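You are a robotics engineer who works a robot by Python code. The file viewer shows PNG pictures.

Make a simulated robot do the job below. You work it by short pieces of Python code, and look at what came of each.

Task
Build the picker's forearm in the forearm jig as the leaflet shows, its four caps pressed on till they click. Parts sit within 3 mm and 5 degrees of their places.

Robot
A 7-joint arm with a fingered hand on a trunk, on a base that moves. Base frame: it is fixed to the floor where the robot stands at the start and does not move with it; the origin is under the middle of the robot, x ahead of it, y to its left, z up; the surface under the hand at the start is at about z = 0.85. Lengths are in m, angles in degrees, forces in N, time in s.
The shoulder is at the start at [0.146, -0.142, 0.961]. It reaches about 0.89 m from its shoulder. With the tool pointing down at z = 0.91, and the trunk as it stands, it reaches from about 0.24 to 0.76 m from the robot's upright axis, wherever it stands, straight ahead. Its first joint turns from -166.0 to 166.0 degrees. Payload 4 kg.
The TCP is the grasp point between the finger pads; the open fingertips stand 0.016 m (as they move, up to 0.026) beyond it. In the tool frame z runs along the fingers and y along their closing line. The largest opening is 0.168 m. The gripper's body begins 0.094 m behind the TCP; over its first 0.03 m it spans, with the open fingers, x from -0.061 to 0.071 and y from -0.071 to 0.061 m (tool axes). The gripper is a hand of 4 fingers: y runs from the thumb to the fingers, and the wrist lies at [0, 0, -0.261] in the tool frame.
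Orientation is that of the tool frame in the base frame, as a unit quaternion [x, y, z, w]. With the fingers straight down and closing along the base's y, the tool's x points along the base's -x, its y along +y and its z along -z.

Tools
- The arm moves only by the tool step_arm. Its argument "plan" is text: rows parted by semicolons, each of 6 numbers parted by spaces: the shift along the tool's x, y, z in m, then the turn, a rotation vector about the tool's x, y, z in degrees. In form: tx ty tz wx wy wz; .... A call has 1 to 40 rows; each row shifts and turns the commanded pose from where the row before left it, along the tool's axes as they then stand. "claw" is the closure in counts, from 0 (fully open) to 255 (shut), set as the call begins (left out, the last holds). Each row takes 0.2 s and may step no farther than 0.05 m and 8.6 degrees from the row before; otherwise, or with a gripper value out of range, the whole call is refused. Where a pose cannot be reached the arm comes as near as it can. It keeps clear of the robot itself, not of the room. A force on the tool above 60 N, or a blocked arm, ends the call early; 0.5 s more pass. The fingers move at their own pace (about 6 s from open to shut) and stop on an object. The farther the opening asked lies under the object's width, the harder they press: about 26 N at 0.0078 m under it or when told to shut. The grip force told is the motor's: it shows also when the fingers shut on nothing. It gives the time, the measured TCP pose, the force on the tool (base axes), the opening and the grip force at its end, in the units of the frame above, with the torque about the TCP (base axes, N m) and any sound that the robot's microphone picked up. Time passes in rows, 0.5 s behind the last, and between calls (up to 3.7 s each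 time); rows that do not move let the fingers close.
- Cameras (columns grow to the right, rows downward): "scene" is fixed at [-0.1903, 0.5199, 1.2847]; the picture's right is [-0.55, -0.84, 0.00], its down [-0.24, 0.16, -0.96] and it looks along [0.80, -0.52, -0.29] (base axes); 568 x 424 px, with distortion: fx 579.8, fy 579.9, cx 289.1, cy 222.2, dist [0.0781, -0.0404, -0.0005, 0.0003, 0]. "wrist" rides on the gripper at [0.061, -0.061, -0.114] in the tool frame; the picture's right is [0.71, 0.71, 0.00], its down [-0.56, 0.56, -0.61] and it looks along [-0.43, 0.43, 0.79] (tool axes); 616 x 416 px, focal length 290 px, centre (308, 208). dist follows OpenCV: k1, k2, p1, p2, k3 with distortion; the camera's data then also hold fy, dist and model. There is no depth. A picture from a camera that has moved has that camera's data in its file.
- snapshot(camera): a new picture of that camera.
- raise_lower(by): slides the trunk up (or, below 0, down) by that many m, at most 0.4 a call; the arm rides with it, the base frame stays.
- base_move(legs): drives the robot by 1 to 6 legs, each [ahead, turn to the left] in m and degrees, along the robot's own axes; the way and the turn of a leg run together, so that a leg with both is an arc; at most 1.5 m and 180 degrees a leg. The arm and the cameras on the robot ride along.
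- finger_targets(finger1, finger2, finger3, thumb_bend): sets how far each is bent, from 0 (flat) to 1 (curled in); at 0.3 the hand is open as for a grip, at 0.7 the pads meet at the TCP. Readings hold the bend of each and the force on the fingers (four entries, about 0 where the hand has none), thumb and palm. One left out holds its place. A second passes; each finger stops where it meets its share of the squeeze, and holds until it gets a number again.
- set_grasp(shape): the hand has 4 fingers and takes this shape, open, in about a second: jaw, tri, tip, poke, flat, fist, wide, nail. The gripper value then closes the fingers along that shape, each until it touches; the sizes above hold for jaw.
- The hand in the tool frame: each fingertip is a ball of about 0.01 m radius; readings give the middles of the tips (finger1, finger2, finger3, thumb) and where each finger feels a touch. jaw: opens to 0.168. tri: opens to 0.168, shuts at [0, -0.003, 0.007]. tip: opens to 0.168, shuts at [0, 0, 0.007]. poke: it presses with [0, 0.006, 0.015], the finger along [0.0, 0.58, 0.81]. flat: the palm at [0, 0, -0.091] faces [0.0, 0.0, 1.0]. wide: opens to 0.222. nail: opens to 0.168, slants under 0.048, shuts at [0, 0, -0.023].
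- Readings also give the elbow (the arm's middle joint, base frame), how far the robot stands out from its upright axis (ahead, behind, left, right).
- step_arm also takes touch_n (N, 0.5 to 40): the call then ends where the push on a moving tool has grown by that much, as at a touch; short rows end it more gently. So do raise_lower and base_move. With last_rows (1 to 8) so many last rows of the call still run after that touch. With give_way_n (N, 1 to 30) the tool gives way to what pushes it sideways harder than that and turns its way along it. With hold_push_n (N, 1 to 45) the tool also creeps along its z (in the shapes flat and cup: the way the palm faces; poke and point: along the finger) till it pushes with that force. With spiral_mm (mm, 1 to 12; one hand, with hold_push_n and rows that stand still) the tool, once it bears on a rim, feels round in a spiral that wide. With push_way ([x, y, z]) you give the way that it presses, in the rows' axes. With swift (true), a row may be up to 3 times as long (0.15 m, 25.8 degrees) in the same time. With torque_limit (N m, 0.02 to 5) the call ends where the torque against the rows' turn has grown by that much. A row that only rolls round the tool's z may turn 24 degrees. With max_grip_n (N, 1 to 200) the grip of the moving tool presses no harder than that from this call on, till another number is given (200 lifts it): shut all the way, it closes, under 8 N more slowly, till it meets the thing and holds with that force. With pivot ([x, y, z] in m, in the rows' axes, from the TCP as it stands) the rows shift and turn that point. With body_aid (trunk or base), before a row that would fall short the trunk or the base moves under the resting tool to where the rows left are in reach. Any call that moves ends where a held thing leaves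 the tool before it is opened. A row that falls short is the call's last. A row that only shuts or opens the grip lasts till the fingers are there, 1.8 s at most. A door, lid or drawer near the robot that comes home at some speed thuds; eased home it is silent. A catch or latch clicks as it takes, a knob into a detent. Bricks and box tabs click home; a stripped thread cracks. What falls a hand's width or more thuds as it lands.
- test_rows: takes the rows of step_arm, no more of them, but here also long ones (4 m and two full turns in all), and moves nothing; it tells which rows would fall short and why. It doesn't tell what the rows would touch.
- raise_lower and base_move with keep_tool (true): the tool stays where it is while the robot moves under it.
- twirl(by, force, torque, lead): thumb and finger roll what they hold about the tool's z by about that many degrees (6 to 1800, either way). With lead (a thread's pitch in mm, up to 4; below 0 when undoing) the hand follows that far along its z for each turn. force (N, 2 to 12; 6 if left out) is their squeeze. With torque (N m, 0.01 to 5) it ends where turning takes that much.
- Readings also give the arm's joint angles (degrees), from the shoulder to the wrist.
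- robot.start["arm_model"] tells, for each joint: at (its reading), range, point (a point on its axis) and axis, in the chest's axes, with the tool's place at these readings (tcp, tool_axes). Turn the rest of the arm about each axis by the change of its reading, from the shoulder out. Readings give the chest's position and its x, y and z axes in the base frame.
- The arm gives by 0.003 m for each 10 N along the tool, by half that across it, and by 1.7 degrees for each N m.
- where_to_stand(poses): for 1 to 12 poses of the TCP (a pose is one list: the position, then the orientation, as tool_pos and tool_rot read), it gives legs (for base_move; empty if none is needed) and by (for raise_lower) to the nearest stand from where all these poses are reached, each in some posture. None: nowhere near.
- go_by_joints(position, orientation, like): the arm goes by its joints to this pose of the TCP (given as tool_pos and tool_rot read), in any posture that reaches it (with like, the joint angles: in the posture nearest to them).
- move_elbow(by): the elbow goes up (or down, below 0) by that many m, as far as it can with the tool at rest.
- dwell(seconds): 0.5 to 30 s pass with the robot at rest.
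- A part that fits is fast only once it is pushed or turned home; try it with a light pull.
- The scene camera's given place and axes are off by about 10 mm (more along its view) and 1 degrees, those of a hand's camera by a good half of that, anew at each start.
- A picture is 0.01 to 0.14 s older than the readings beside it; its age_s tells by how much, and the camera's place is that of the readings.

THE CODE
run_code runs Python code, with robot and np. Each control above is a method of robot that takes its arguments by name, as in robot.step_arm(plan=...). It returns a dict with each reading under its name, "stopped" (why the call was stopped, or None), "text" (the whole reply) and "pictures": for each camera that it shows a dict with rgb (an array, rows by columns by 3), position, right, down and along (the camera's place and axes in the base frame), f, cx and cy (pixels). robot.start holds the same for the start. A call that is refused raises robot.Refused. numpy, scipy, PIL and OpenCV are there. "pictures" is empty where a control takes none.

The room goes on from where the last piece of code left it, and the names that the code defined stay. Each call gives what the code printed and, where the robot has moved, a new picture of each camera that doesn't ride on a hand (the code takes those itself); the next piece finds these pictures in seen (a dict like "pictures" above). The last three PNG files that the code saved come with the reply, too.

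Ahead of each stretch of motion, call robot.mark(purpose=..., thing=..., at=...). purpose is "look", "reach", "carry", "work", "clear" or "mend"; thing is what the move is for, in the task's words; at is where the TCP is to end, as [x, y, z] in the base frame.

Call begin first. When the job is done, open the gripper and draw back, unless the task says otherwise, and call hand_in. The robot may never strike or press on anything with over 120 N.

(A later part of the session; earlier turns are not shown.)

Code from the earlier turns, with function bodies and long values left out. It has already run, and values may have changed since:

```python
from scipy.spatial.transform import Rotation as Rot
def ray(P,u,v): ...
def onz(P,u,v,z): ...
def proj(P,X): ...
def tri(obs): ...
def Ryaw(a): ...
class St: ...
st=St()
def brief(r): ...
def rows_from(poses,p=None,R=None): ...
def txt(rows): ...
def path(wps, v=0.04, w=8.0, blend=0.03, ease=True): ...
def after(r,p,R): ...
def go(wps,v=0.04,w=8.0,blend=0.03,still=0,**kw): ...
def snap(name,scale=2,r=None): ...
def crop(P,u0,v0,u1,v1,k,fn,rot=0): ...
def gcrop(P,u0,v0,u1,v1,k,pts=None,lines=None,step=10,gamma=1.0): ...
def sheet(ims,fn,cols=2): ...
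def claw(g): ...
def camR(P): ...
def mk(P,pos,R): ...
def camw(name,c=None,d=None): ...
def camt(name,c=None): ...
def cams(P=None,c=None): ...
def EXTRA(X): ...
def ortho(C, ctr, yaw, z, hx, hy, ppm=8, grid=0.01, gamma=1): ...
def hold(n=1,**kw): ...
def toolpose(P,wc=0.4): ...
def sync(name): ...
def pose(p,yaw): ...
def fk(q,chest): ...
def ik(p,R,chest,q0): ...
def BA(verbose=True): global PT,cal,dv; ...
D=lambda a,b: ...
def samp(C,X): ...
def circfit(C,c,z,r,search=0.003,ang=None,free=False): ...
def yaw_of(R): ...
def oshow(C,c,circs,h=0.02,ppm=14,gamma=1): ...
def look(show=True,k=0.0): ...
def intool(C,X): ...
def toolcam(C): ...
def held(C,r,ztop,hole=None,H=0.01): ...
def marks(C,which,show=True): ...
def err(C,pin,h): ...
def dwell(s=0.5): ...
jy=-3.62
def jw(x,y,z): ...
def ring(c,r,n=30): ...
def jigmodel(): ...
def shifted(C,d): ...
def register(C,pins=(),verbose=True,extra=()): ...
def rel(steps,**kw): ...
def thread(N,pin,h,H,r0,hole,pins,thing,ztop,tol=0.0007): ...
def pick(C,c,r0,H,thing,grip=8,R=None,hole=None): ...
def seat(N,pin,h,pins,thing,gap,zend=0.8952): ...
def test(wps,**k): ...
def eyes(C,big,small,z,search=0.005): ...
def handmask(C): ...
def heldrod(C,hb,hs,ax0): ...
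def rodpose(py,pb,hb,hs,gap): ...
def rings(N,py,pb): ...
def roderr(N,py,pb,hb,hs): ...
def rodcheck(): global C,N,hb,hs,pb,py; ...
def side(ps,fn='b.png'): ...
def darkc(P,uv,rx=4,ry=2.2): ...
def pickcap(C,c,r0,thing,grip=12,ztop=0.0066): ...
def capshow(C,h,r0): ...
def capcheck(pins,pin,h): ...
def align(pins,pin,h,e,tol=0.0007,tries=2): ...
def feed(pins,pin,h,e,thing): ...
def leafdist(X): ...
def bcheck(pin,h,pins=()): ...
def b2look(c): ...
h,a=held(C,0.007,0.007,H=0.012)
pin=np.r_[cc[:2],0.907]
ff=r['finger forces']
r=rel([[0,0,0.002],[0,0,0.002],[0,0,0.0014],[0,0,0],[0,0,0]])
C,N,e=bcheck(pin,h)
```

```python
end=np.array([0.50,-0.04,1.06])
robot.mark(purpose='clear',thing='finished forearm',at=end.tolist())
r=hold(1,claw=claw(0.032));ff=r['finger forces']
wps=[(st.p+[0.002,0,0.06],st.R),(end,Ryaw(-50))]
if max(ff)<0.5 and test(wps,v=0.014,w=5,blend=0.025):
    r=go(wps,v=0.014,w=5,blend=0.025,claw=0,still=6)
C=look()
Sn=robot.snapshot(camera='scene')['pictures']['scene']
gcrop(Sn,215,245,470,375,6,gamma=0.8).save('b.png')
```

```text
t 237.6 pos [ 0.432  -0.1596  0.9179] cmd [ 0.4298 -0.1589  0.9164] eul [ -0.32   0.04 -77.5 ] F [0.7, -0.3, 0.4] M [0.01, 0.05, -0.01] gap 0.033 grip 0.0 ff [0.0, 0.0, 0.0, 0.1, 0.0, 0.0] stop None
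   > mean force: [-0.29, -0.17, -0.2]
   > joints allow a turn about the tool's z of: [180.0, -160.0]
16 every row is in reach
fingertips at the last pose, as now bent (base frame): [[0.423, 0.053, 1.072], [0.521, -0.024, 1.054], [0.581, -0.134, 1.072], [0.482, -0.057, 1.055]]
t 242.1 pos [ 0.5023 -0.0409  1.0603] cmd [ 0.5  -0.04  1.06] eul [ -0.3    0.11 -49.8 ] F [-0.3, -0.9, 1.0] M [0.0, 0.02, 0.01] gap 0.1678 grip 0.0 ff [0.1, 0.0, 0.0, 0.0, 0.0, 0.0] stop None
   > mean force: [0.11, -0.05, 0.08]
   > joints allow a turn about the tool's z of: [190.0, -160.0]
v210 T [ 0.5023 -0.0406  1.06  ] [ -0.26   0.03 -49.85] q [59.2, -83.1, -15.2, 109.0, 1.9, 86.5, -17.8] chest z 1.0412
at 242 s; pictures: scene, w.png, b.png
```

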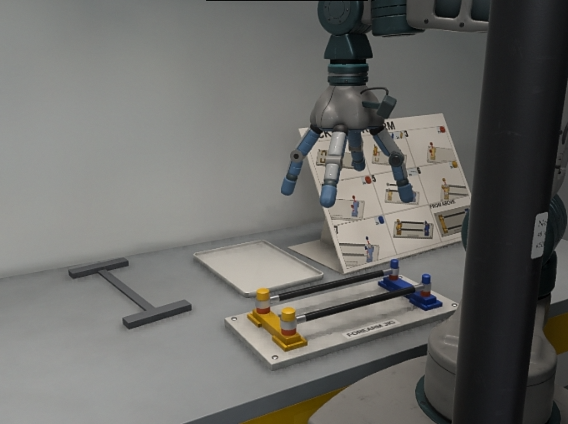

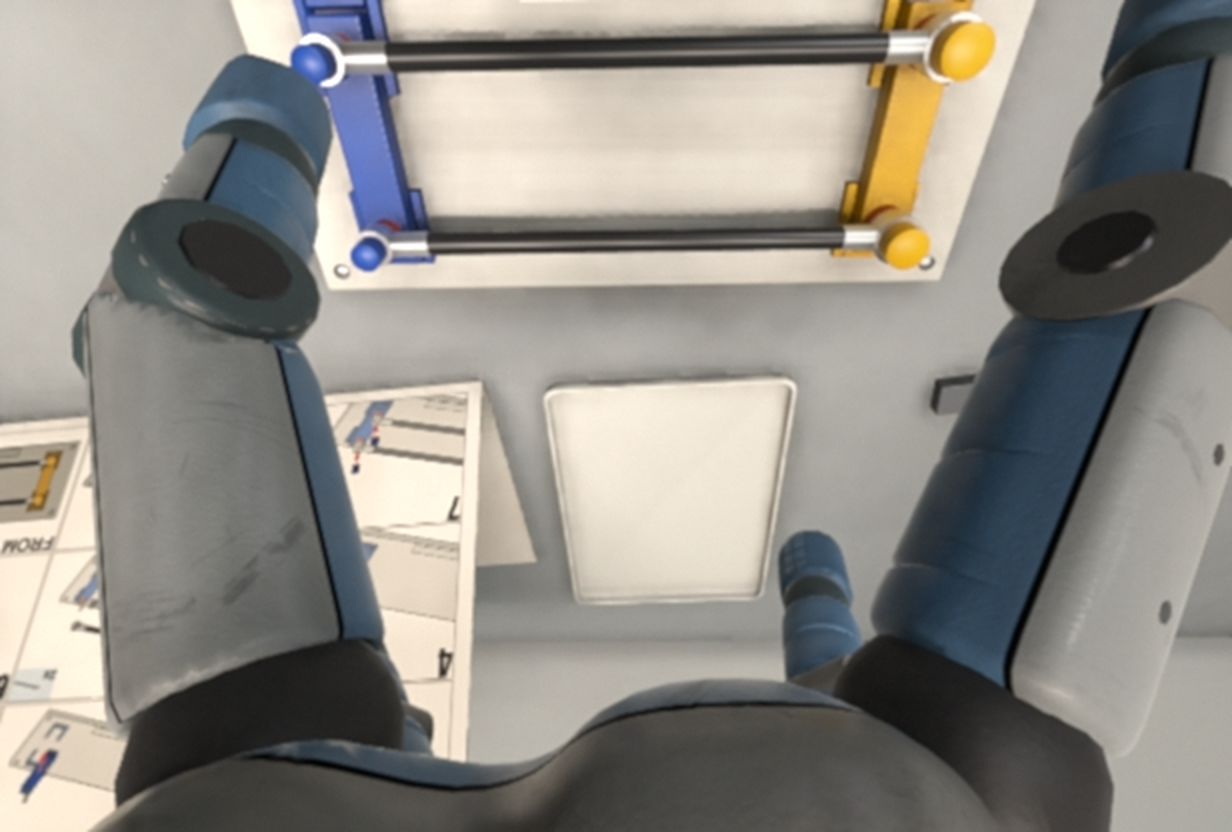

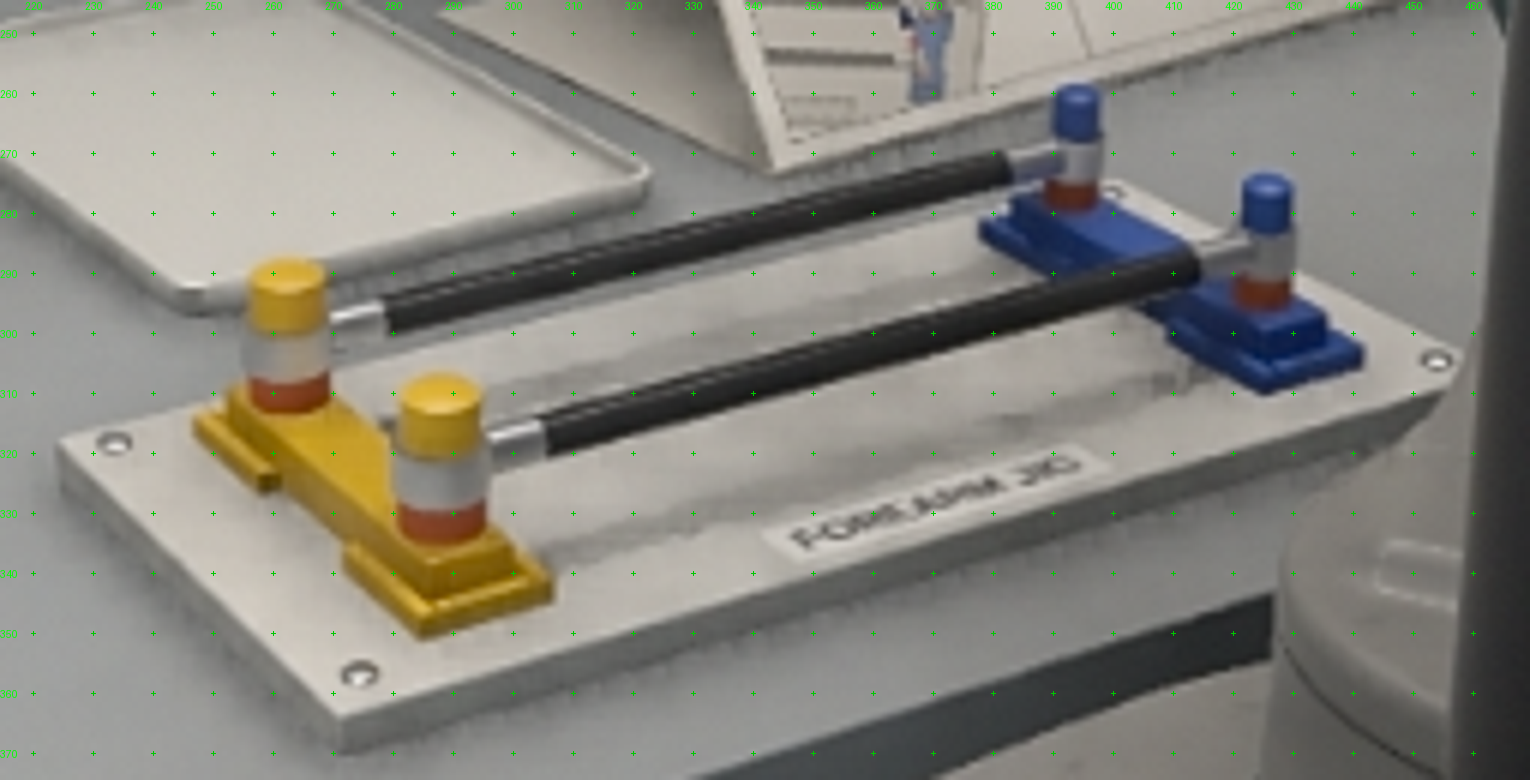

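```python
N=register(C,[]);Rj=Rot.from_euler('z',jy,degrees=True);ctr=np.array([0.4788,-0.0316,0.9114]);ims=[];ims2=[]
for nm,sx,sy,r0 in (('YF',1,1,0.01),('YN',-1,1,0.01),('BF',1,-1,0.007),('BN',-1,-1,0.007)):
    P=ctr+Rj.apply([0.04*sx,0.13*sy,0]);cc,rr,n=circfit(N,P,P[2],r0,free=True)
    print(nm,'off mm',(Rj.inv().apply(cc-P)*1000).round(1),round(rr,4),n)
    ims.append(oshow(N,P,[(P,r0)],h=0.018,ppm=11))
    q=proj(cams(),P-[0,0,0.02])[0]
    ims2.append(gcrop(Sn,*np.round(q-[22,22]),*np.round(q+[22,22]),9,gamma=0.8,pts=proj(cams(),[P,P-[0,0,0.012],P-[0,0,0.0344]])))
sheet(ims+ims2,'a.png',4)
```

```text
reg [-0.27 -1.57  0.54] [-0.03  0.01  0.01] T [ 0.5021 -0.0422  1.0605] sd [0.51 0.67 0.96] [('ex1', 55, -0.03), ('ey-1', 5, 0.06)] []
YF off mm [ 1.3 -0.1  0. ] 0.0099 35
YN off mm [0.9 0.4 0. ] 0.0099 46
BF off mm [ 1.  -0.4  0. ] 0.0067 28
BN off mm [0.  4.3 0. ] 0.0066 28
at 242 s; pictures: a.png
```

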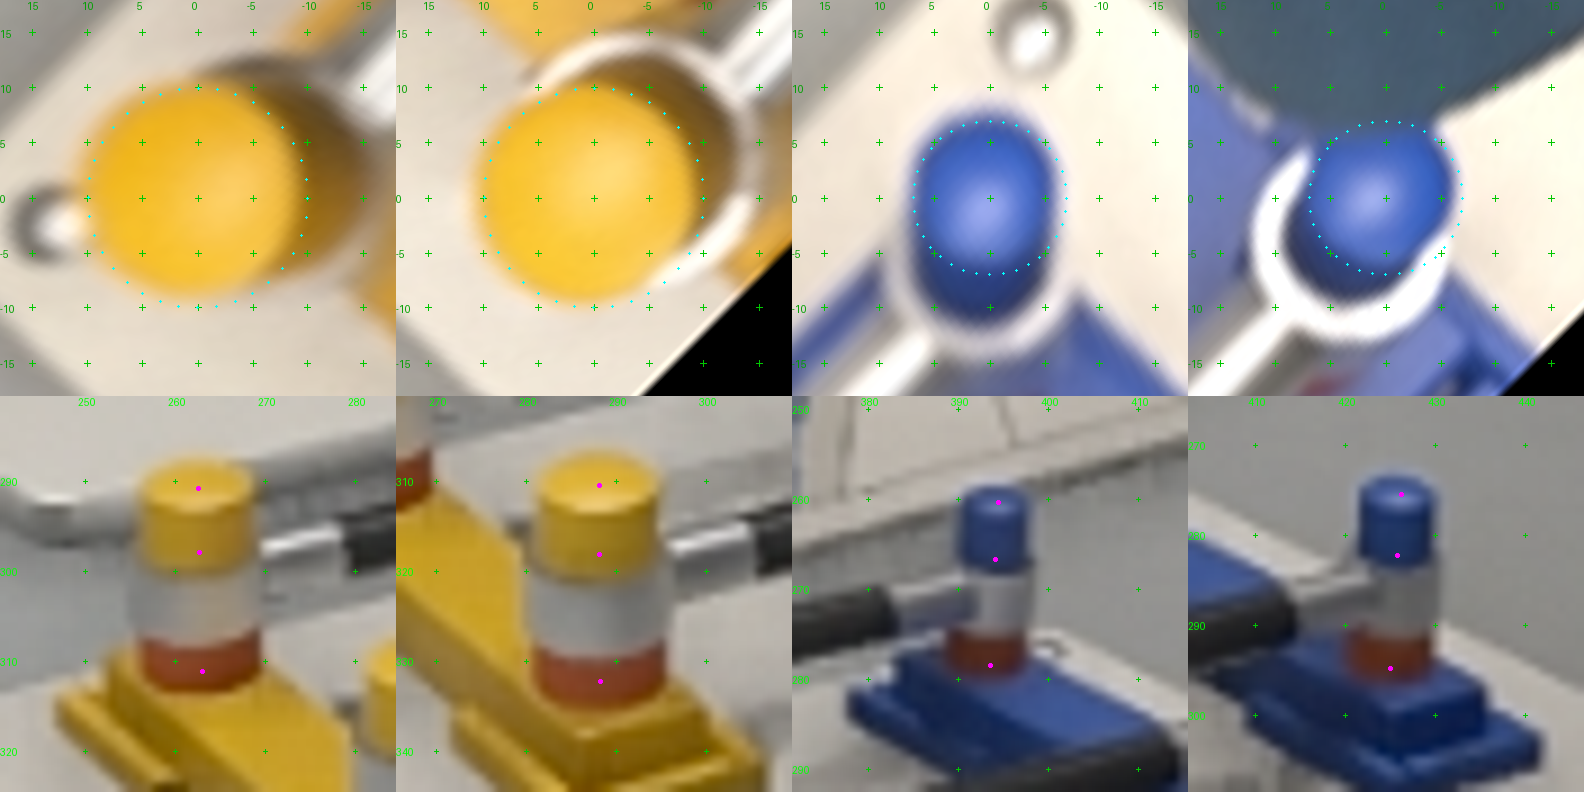

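Request:
hand_in()

```text
Handed in.
```

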